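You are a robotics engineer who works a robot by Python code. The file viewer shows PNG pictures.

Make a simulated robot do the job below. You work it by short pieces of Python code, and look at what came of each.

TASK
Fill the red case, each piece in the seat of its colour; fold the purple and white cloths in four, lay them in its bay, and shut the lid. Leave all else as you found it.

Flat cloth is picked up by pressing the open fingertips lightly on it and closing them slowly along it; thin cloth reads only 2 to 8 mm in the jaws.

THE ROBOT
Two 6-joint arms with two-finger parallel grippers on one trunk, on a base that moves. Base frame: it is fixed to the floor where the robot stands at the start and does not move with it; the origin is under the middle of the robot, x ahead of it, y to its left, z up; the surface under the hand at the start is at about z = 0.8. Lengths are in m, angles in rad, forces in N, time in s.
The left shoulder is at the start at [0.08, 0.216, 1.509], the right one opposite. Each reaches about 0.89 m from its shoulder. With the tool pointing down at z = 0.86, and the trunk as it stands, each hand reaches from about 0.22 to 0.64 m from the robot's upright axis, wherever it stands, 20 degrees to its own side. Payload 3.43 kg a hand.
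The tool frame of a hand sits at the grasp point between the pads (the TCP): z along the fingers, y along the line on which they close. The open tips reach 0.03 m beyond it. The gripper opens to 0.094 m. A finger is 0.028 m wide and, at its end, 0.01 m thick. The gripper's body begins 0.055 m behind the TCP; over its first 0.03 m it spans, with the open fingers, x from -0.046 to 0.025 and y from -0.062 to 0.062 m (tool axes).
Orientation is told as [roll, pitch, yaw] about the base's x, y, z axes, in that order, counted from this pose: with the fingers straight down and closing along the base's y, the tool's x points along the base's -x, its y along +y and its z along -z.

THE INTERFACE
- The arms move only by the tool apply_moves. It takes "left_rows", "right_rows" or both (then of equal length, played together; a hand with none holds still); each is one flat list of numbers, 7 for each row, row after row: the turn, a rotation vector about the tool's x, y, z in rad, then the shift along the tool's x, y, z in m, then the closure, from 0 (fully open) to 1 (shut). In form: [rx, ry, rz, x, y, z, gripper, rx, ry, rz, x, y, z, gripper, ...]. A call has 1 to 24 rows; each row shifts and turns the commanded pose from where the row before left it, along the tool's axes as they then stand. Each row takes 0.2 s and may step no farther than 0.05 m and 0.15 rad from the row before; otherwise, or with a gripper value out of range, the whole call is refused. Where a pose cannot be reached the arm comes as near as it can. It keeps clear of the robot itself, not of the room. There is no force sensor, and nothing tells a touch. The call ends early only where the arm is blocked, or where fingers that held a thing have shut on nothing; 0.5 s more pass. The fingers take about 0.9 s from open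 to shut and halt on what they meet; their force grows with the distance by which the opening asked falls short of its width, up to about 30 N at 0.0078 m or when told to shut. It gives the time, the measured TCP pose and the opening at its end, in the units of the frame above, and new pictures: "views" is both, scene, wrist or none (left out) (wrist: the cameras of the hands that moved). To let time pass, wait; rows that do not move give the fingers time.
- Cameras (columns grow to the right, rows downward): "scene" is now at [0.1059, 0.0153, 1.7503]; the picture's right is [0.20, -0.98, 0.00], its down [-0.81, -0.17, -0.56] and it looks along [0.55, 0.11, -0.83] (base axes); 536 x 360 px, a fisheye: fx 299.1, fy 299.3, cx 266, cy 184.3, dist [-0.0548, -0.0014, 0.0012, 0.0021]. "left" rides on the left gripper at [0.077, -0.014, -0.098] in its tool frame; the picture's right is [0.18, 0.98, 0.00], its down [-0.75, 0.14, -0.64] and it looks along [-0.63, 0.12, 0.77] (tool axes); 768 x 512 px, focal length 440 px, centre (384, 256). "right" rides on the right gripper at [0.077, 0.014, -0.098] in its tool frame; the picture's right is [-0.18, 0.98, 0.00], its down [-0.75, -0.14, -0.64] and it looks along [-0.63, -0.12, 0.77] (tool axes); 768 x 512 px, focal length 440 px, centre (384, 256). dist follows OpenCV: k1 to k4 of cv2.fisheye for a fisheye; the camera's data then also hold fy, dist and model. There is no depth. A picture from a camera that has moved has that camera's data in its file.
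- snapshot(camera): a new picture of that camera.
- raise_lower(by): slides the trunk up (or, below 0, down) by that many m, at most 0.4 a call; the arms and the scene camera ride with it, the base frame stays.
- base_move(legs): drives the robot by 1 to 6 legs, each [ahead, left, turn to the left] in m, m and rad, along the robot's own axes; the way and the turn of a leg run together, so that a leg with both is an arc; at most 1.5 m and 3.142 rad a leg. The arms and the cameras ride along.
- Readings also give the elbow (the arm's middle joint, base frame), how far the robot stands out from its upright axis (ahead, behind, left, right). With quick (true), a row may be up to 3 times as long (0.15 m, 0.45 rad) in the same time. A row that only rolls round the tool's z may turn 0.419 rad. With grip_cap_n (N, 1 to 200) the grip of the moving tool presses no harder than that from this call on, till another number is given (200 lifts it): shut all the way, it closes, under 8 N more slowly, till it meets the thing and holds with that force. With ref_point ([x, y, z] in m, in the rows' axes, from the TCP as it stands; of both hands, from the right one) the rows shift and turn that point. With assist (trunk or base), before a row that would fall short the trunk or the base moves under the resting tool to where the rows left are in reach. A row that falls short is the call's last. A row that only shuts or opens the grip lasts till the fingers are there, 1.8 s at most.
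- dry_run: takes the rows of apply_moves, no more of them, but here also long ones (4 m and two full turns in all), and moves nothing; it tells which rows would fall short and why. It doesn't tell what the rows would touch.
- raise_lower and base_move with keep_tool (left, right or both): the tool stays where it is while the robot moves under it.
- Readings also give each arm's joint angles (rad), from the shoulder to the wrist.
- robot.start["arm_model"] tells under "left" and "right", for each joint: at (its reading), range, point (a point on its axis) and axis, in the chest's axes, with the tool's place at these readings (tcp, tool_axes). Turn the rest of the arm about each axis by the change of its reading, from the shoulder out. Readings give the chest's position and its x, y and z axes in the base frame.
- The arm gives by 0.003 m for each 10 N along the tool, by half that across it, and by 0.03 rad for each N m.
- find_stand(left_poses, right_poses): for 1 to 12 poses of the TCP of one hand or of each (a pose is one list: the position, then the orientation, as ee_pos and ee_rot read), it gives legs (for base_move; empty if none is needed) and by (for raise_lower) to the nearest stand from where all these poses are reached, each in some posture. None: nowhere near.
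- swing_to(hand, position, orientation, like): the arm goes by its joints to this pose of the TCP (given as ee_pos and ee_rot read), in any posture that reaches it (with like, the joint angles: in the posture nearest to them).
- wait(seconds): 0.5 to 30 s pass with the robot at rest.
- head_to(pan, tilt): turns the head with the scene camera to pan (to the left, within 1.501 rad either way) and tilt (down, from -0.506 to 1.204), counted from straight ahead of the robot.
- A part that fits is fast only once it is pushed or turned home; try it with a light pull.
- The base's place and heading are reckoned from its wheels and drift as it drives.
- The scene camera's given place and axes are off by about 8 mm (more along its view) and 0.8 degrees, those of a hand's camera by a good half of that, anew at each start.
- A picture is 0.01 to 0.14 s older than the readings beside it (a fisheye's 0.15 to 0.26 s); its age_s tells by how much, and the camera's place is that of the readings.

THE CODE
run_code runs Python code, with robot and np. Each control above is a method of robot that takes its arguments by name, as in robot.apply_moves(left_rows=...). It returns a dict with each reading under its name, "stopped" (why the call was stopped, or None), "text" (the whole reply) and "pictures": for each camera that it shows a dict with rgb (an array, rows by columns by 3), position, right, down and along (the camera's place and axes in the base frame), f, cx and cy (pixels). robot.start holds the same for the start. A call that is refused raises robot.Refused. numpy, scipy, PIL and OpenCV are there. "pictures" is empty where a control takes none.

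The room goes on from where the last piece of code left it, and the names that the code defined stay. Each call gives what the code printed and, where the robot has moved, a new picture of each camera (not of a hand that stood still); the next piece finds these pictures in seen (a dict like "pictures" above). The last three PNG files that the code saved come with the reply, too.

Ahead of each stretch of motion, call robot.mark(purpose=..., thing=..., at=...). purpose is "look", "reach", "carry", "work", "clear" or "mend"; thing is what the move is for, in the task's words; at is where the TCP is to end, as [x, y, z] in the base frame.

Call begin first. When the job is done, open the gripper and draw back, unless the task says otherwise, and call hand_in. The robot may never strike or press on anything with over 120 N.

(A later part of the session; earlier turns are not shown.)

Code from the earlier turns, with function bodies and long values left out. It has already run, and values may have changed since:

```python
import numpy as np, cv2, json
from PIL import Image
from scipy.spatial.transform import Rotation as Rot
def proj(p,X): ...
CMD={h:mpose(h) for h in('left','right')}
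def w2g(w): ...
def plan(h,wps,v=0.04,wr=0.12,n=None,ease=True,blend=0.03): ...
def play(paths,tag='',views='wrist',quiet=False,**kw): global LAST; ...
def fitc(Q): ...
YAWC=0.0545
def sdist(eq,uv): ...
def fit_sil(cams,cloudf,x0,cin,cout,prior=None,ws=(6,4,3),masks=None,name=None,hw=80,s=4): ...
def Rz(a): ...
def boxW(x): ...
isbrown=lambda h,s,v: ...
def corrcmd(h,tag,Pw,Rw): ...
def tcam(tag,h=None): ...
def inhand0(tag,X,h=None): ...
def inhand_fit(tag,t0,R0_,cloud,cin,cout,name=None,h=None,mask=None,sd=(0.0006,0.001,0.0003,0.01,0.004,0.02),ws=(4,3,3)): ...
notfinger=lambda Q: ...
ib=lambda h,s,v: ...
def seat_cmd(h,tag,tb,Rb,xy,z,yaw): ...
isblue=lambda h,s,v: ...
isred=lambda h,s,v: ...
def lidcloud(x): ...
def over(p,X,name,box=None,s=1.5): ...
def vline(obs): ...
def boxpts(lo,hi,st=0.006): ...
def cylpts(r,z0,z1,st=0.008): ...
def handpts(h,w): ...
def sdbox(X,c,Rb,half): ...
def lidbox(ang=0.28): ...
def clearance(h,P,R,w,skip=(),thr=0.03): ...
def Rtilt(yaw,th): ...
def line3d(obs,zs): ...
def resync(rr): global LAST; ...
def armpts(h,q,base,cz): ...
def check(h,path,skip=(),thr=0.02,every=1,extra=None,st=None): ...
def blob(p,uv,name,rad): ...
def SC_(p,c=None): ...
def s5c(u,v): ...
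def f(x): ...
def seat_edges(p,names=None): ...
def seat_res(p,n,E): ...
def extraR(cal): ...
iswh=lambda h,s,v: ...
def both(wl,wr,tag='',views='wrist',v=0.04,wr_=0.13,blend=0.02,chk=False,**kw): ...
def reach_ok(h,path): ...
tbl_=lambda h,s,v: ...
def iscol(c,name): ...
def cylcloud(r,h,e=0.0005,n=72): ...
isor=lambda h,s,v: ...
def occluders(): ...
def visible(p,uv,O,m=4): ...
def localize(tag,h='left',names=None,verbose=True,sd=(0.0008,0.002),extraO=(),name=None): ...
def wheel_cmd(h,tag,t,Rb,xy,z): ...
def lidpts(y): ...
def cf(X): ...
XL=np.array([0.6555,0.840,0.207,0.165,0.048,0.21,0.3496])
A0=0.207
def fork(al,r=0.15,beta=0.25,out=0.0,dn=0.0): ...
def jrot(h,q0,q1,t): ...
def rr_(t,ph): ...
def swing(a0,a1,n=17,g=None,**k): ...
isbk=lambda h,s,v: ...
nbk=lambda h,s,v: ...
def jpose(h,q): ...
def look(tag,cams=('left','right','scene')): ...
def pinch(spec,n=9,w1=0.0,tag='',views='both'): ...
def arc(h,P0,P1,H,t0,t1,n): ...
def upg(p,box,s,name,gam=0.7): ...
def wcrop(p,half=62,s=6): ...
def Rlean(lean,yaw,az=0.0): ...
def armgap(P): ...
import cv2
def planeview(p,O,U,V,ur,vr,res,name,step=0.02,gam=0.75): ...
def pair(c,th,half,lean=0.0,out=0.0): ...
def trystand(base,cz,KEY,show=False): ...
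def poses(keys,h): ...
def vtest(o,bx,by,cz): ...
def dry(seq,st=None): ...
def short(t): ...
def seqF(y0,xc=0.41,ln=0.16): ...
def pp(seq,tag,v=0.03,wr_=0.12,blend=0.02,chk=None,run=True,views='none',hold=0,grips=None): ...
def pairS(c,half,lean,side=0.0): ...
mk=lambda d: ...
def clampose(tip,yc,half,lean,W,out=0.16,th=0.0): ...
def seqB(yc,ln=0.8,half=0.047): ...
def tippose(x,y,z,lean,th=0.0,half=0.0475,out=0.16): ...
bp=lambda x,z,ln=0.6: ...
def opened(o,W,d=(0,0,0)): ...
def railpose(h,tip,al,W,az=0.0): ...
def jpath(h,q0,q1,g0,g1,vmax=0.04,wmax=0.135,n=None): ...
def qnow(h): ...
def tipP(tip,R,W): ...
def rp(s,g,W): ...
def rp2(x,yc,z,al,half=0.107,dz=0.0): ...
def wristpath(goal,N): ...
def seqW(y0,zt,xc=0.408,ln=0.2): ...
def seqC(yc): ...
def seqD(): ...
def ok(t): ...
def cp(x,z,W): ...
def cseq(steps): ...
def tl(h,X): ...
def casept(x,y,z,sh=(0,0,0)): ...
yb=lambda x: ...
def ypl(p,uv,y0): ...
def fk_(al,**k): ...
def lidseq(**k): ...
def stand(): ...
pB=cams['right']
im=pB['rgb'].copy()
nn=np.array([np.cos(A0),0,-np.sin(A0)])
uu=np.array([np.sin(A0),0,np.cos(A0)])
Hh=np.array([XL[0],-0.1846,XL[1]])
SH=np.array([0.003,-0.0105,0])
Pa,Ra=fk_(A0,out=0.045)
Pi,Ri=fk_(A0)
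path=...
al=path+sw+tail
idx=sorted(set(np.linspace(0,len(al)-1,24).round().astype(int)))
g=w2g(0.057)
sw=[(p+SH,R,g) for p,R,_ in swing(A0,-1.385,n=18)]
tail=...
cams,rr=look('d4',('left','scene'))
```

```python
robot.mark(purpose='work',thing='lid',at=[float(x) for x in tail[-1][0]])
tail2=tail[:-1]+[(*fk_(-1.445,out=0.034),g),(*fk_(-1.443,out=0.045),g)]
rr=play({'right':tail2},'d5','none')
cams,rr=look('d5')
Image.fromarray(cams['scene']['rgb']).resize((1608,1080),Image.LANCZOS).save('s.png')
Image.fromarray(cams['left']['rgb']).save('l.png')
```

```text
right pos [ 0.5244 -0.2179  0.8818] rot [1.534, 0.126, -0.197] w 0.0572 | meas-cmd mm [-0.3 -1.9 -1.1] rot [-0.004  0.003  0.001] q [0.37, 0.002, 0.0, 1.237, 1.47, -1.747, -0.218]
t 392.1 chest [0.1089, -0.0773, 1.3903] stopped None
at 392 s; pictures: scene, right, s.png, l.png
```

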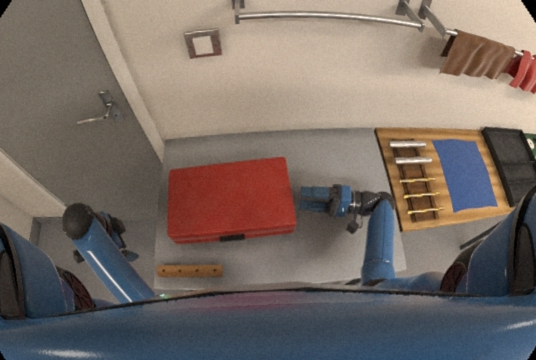

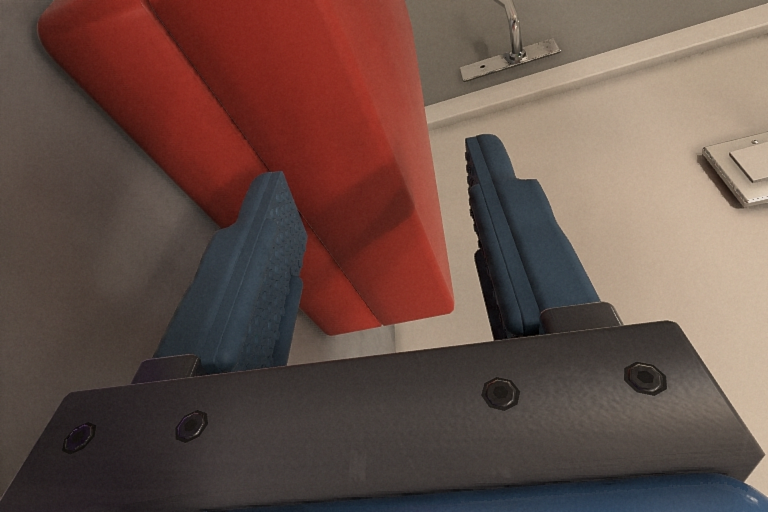

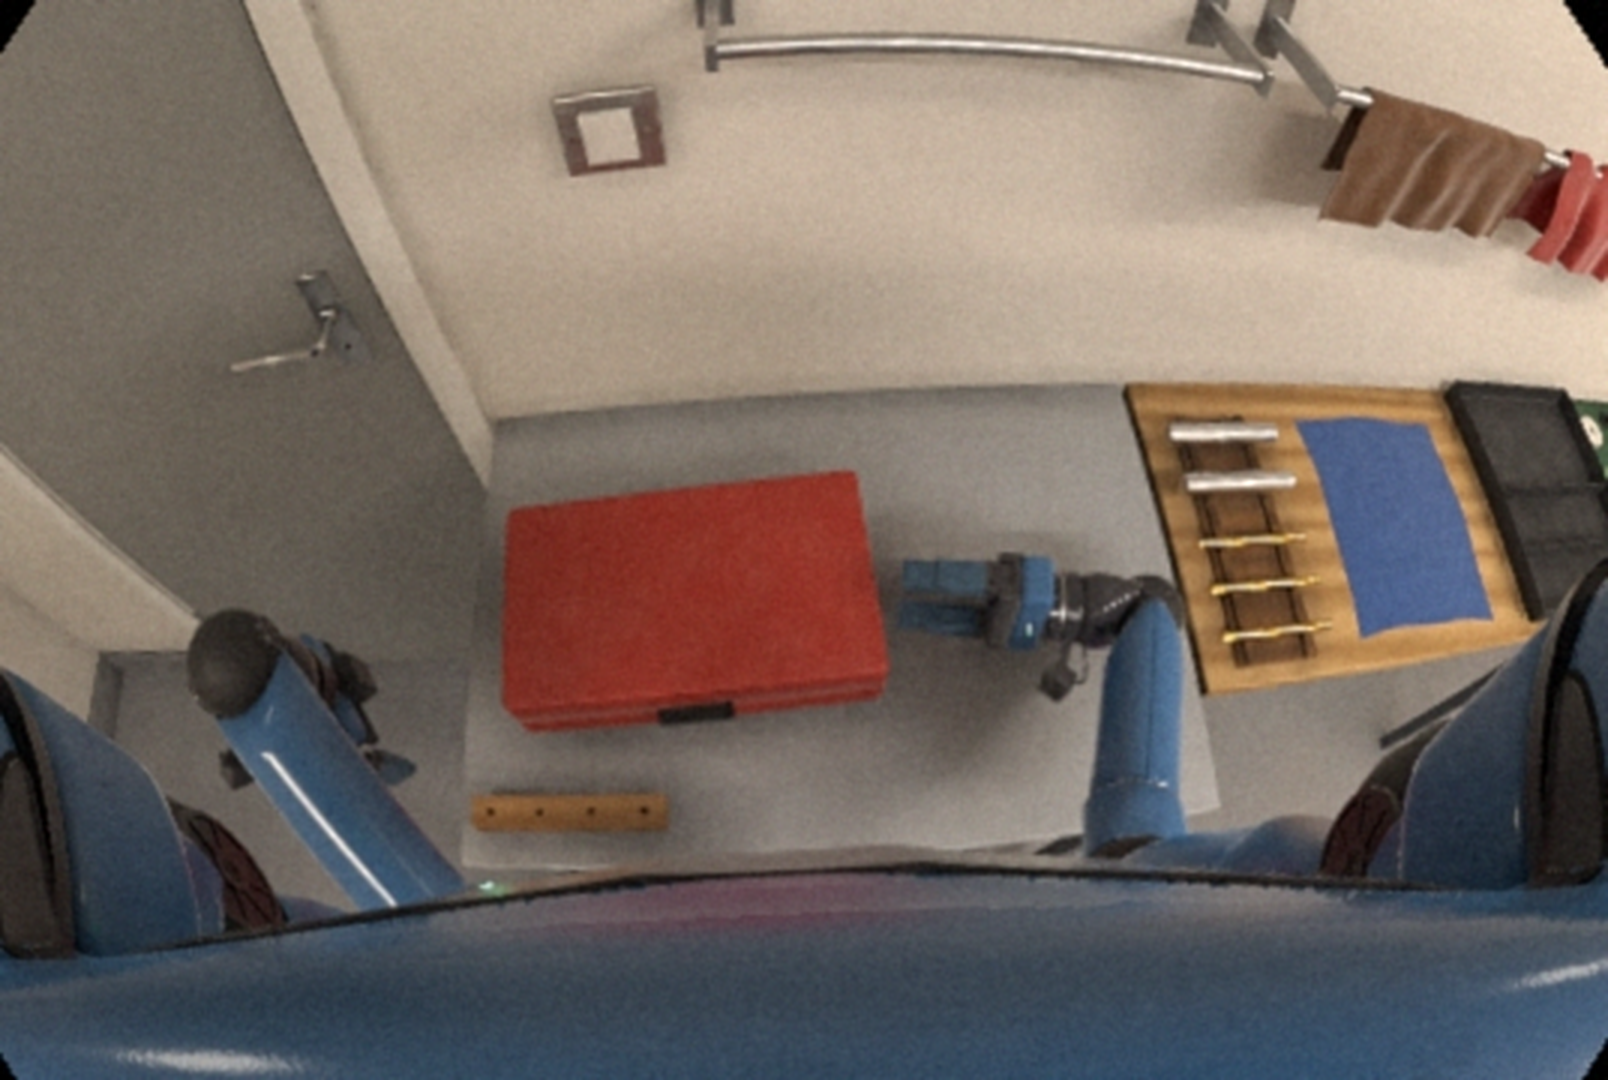

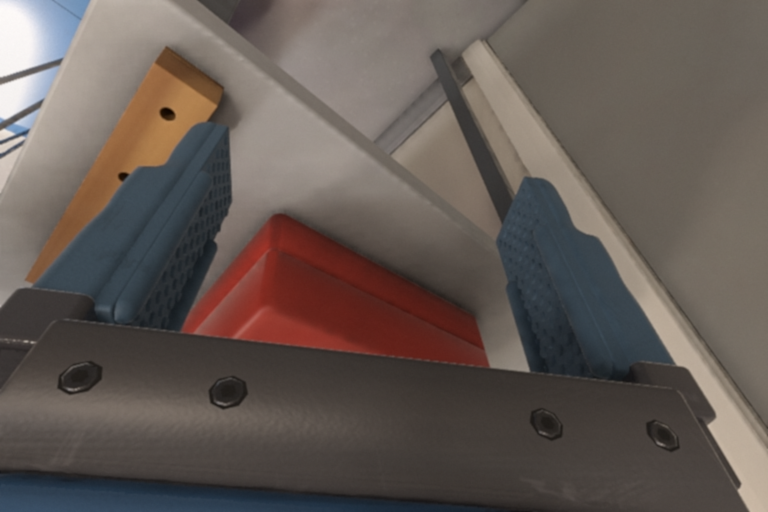

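```python
upg(cams['right'],(20,0,460,340),2.4,'a.png',0.8)
P0,R0_=CMD['right']
Rt=Rot.from_euler('x',-0.35).as_matrix()@R0_
path=plan('right',[(P0+[-0.005,-0.02,0.02],None,w2g(0.07)),(P0+[-0.06,-0.065,0.11],Rt,0.0)],v=0.035)
check('right',path,every=2,thr=0.03);t=short(dry([{'right':p} for p in path]));print(t)
if t.startswith('every'):
    robot.mark(purpose='clear',thing='lid',at=[float(x) for x in path[-1][0]])
    rr=play({'right':path},'d6','none')
cams,rr=look('d6')
st0=robot.start['pictures']['scene']['rgb']
Image.fromarray(np.vstack([st0,cams['scene']['rgb']])).resize((1072,1440),Image.LANCZOS).save('s.png')
```

```text
0 [ 0.522 -0.228  0.895]  [ 0.4  -0.01  1.29  1.47 -1.78 -0.18] {}
2 [ 0.496 -0.256  0.942]  [ 0.51 -0.1   1.64  1.37 -1.89 -0.  ] {}
4 [ 0.47  -0.277  0.984] ERR 0.001 [ 0.58 -0.15  1.92  1.28 -2.01  0.12] {}
5 [ 0.465 -0.281  0.993] ERR 0.008 [ 0.59 -0.17  1.98  1.26 -2.01  0.14] {}
right hand would fall short: row 6 (row 6: joint 5 at its end (1 is at the shoulder); short by 0.012 m and 0.035 rad; the last pose is in reach with the trunk moved by 0.05 m
at 392 s; pictures: scene, a.png, s.png
```

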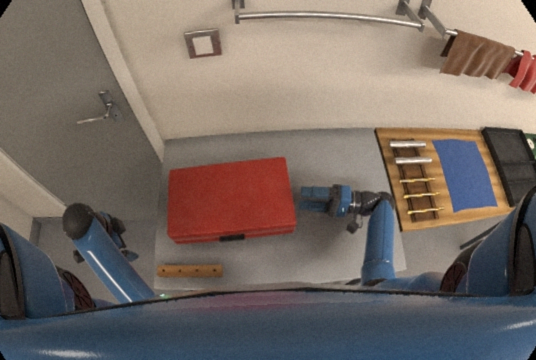

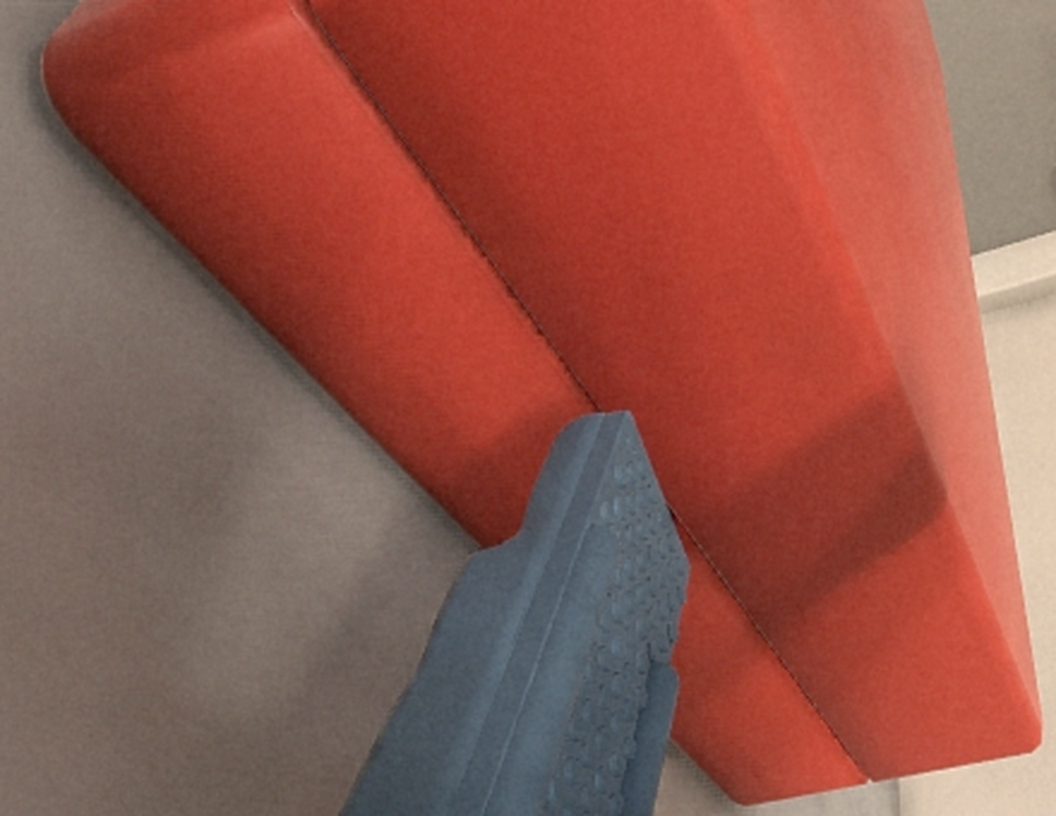

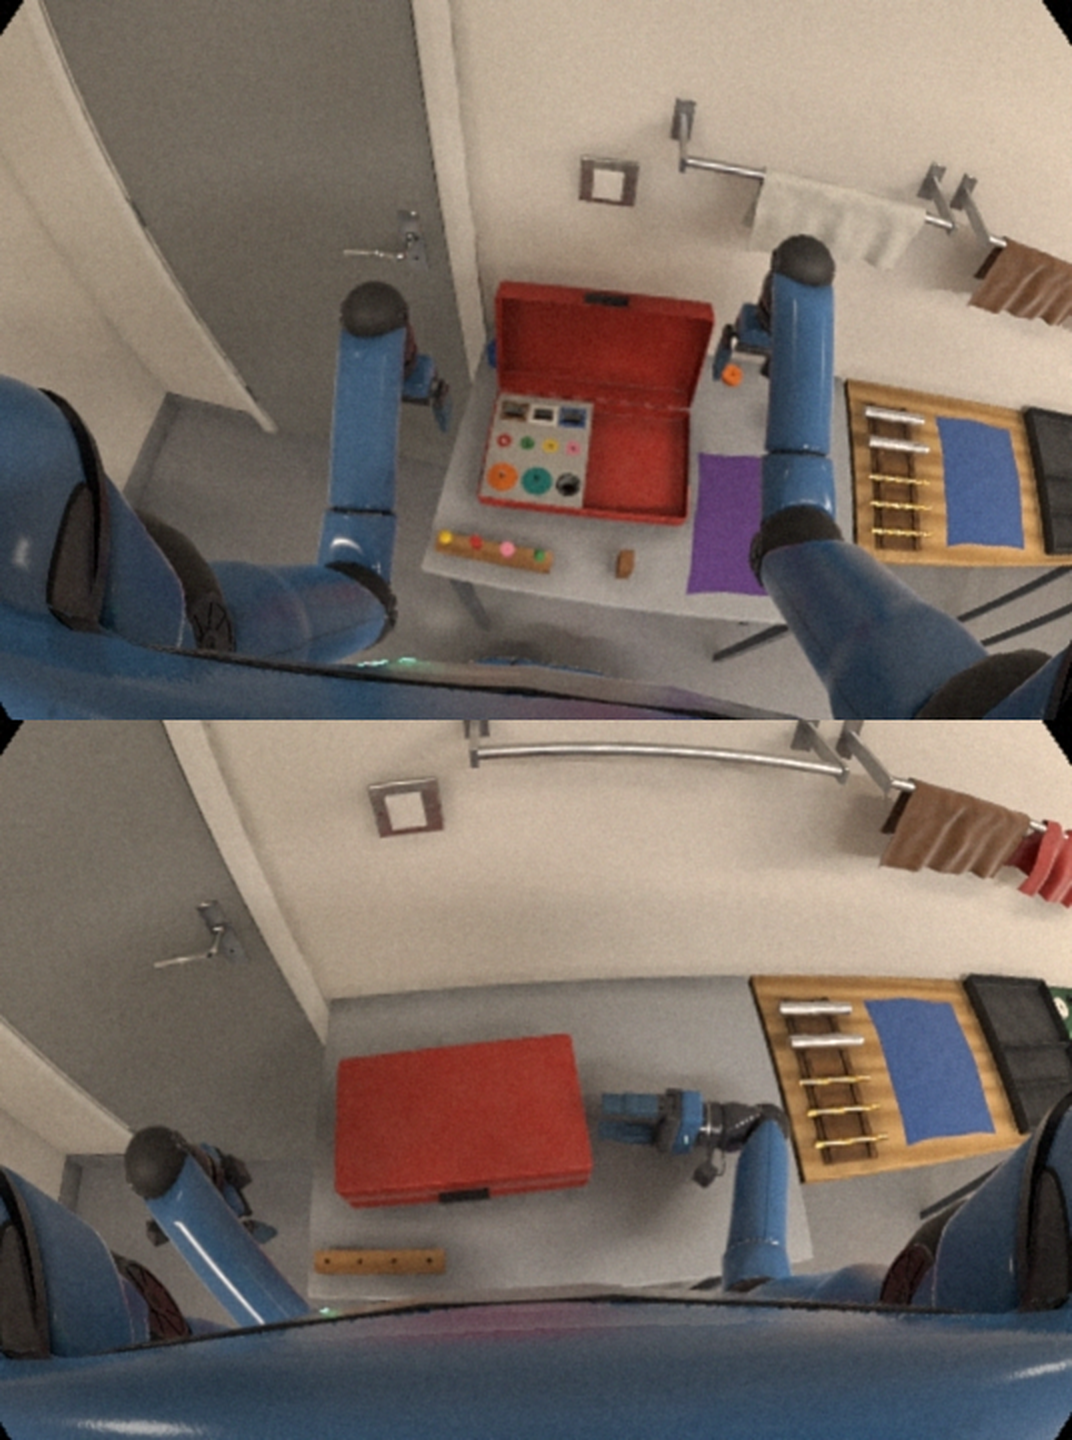

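```python
Rt=Rz(-0.2)@Rot.from_euler('x',-0.15).as_matrix()@R0_
path=plan('right',[(P0+[-0.005,-0.02,0.02],None,w2g(0.07)),(P0+[-0.055,-0.065,0.11],Rt,0.0)],v=0.035)
check('right',path,every=2,thr=0.03);t=short(dry([{'right':p} for p in path]));print(t)
if t.startswith('every'):
    robot.mark(purpose='clear',thing='lid',at=[float(x) for x in path[-1][0]])
    rr=play({'right':path},'d6','none')
cams,rr=look('d6')
Image.fromarray(cams['scene']['rgb']).resize((1608,1080),Image.LANCZOS).save('s.png')
```

```text
0 [ 0.522 -0.227  0.895]  [ 0.4  -0.01  1.29  1.47 -1.78 -0.18] {}
2 [ 0.498 -0.255  0.942]  [ 0.53 -0.13  1.62  1.45 -1.83 -0.  ] {}
4 [ 0.474 -0.277  0.984]  [ 0.65 -0.22  1.88  1.42 -1.87  0.13] {}
5 [ 0.47  -0.281  0.993]  [ 0.67 -0.24  1.92  1.42 -1.88  0.16] {}
every row is in reach
right pos [ 0.4694 -0.282   0.9919] rot [1.393, 0.099, -0.412] w 0.094 | meas-cmd mm [-0.3 -1.  -1. ] rot [0.004 0.005 0.001] q [0.675, -0.236, 0.0, 1.92, 1.421, -1.887, 0.162]
t 393.8 chest [0.1088, -0.0772, 1.3902] stopped None
at 394 s; pictures: scene, right, s.png
```

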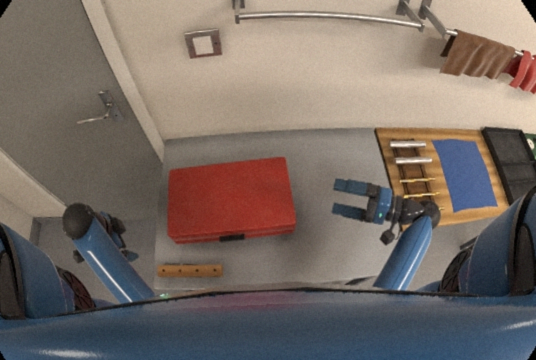

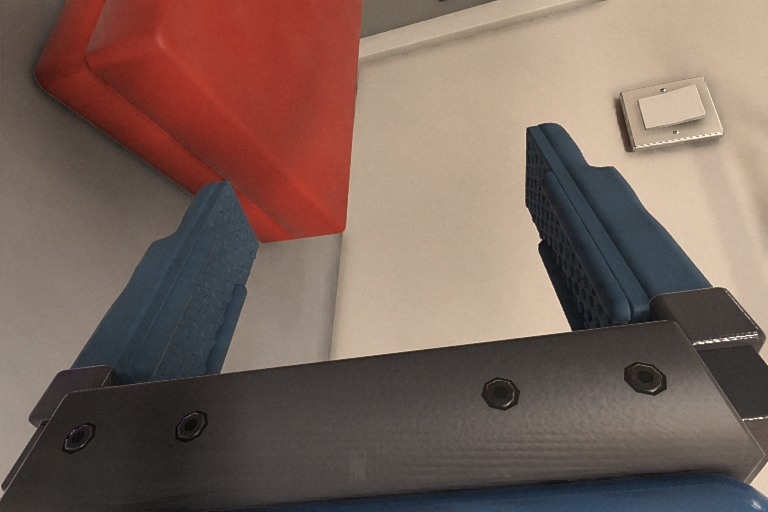

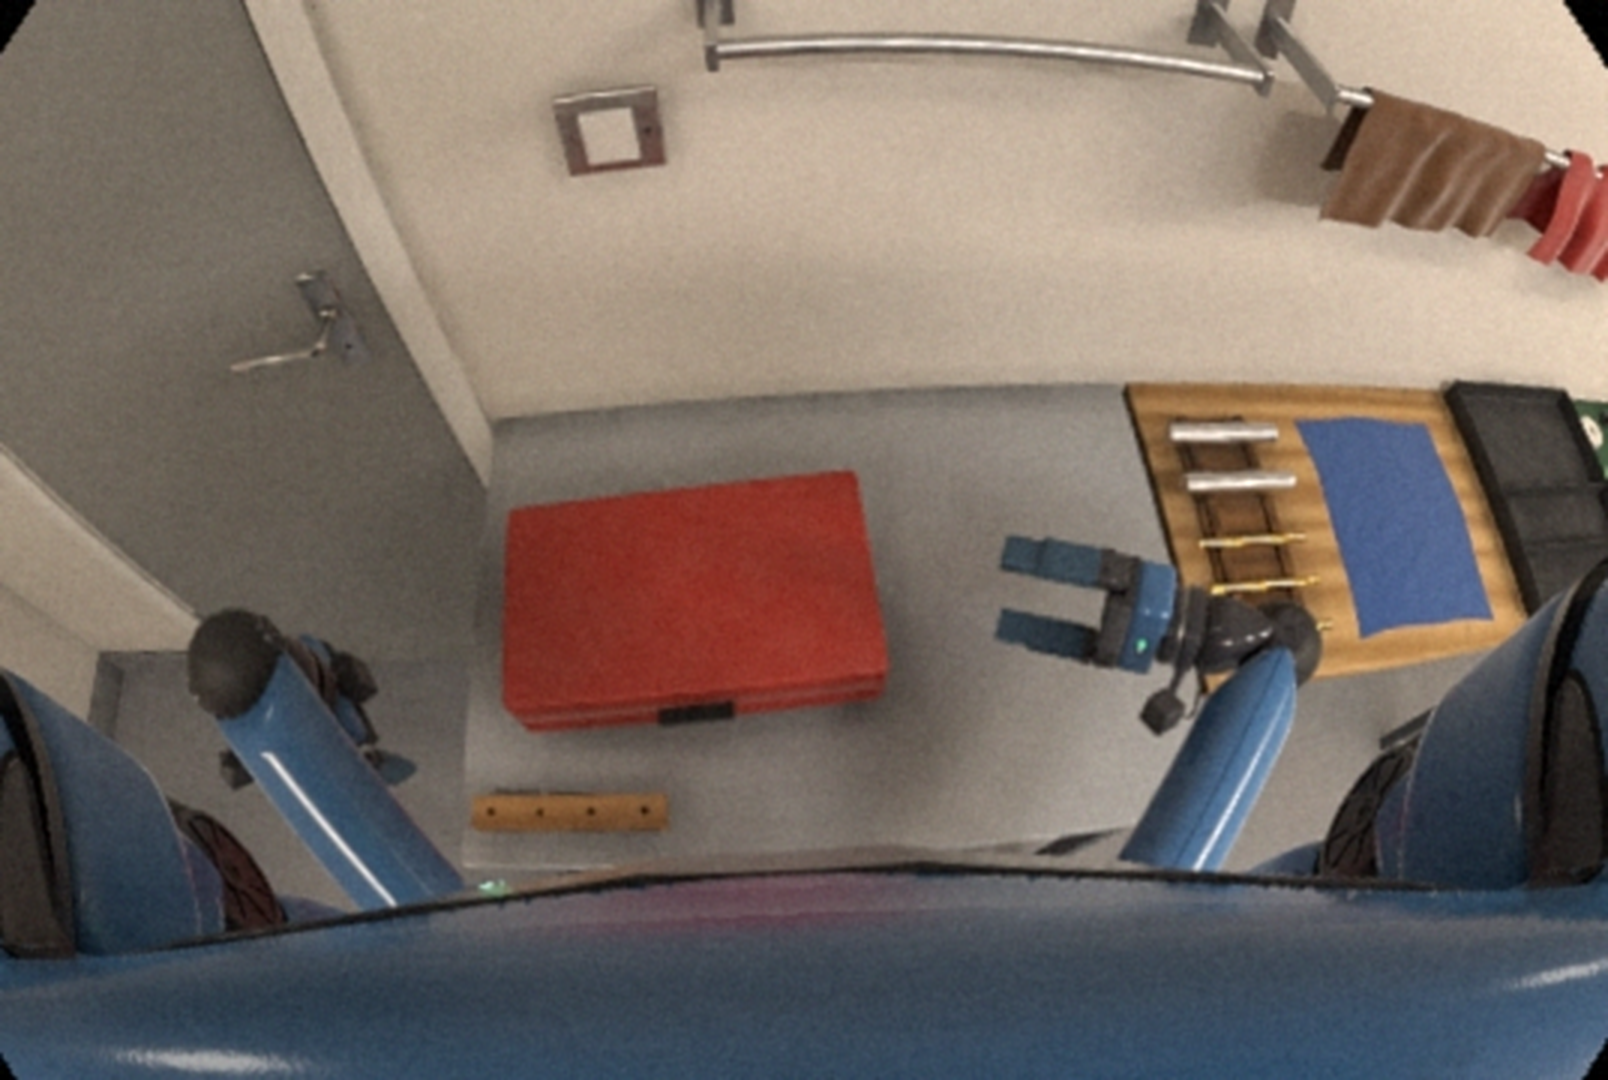

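Request:
hand_in()

```text
Handed in.
```

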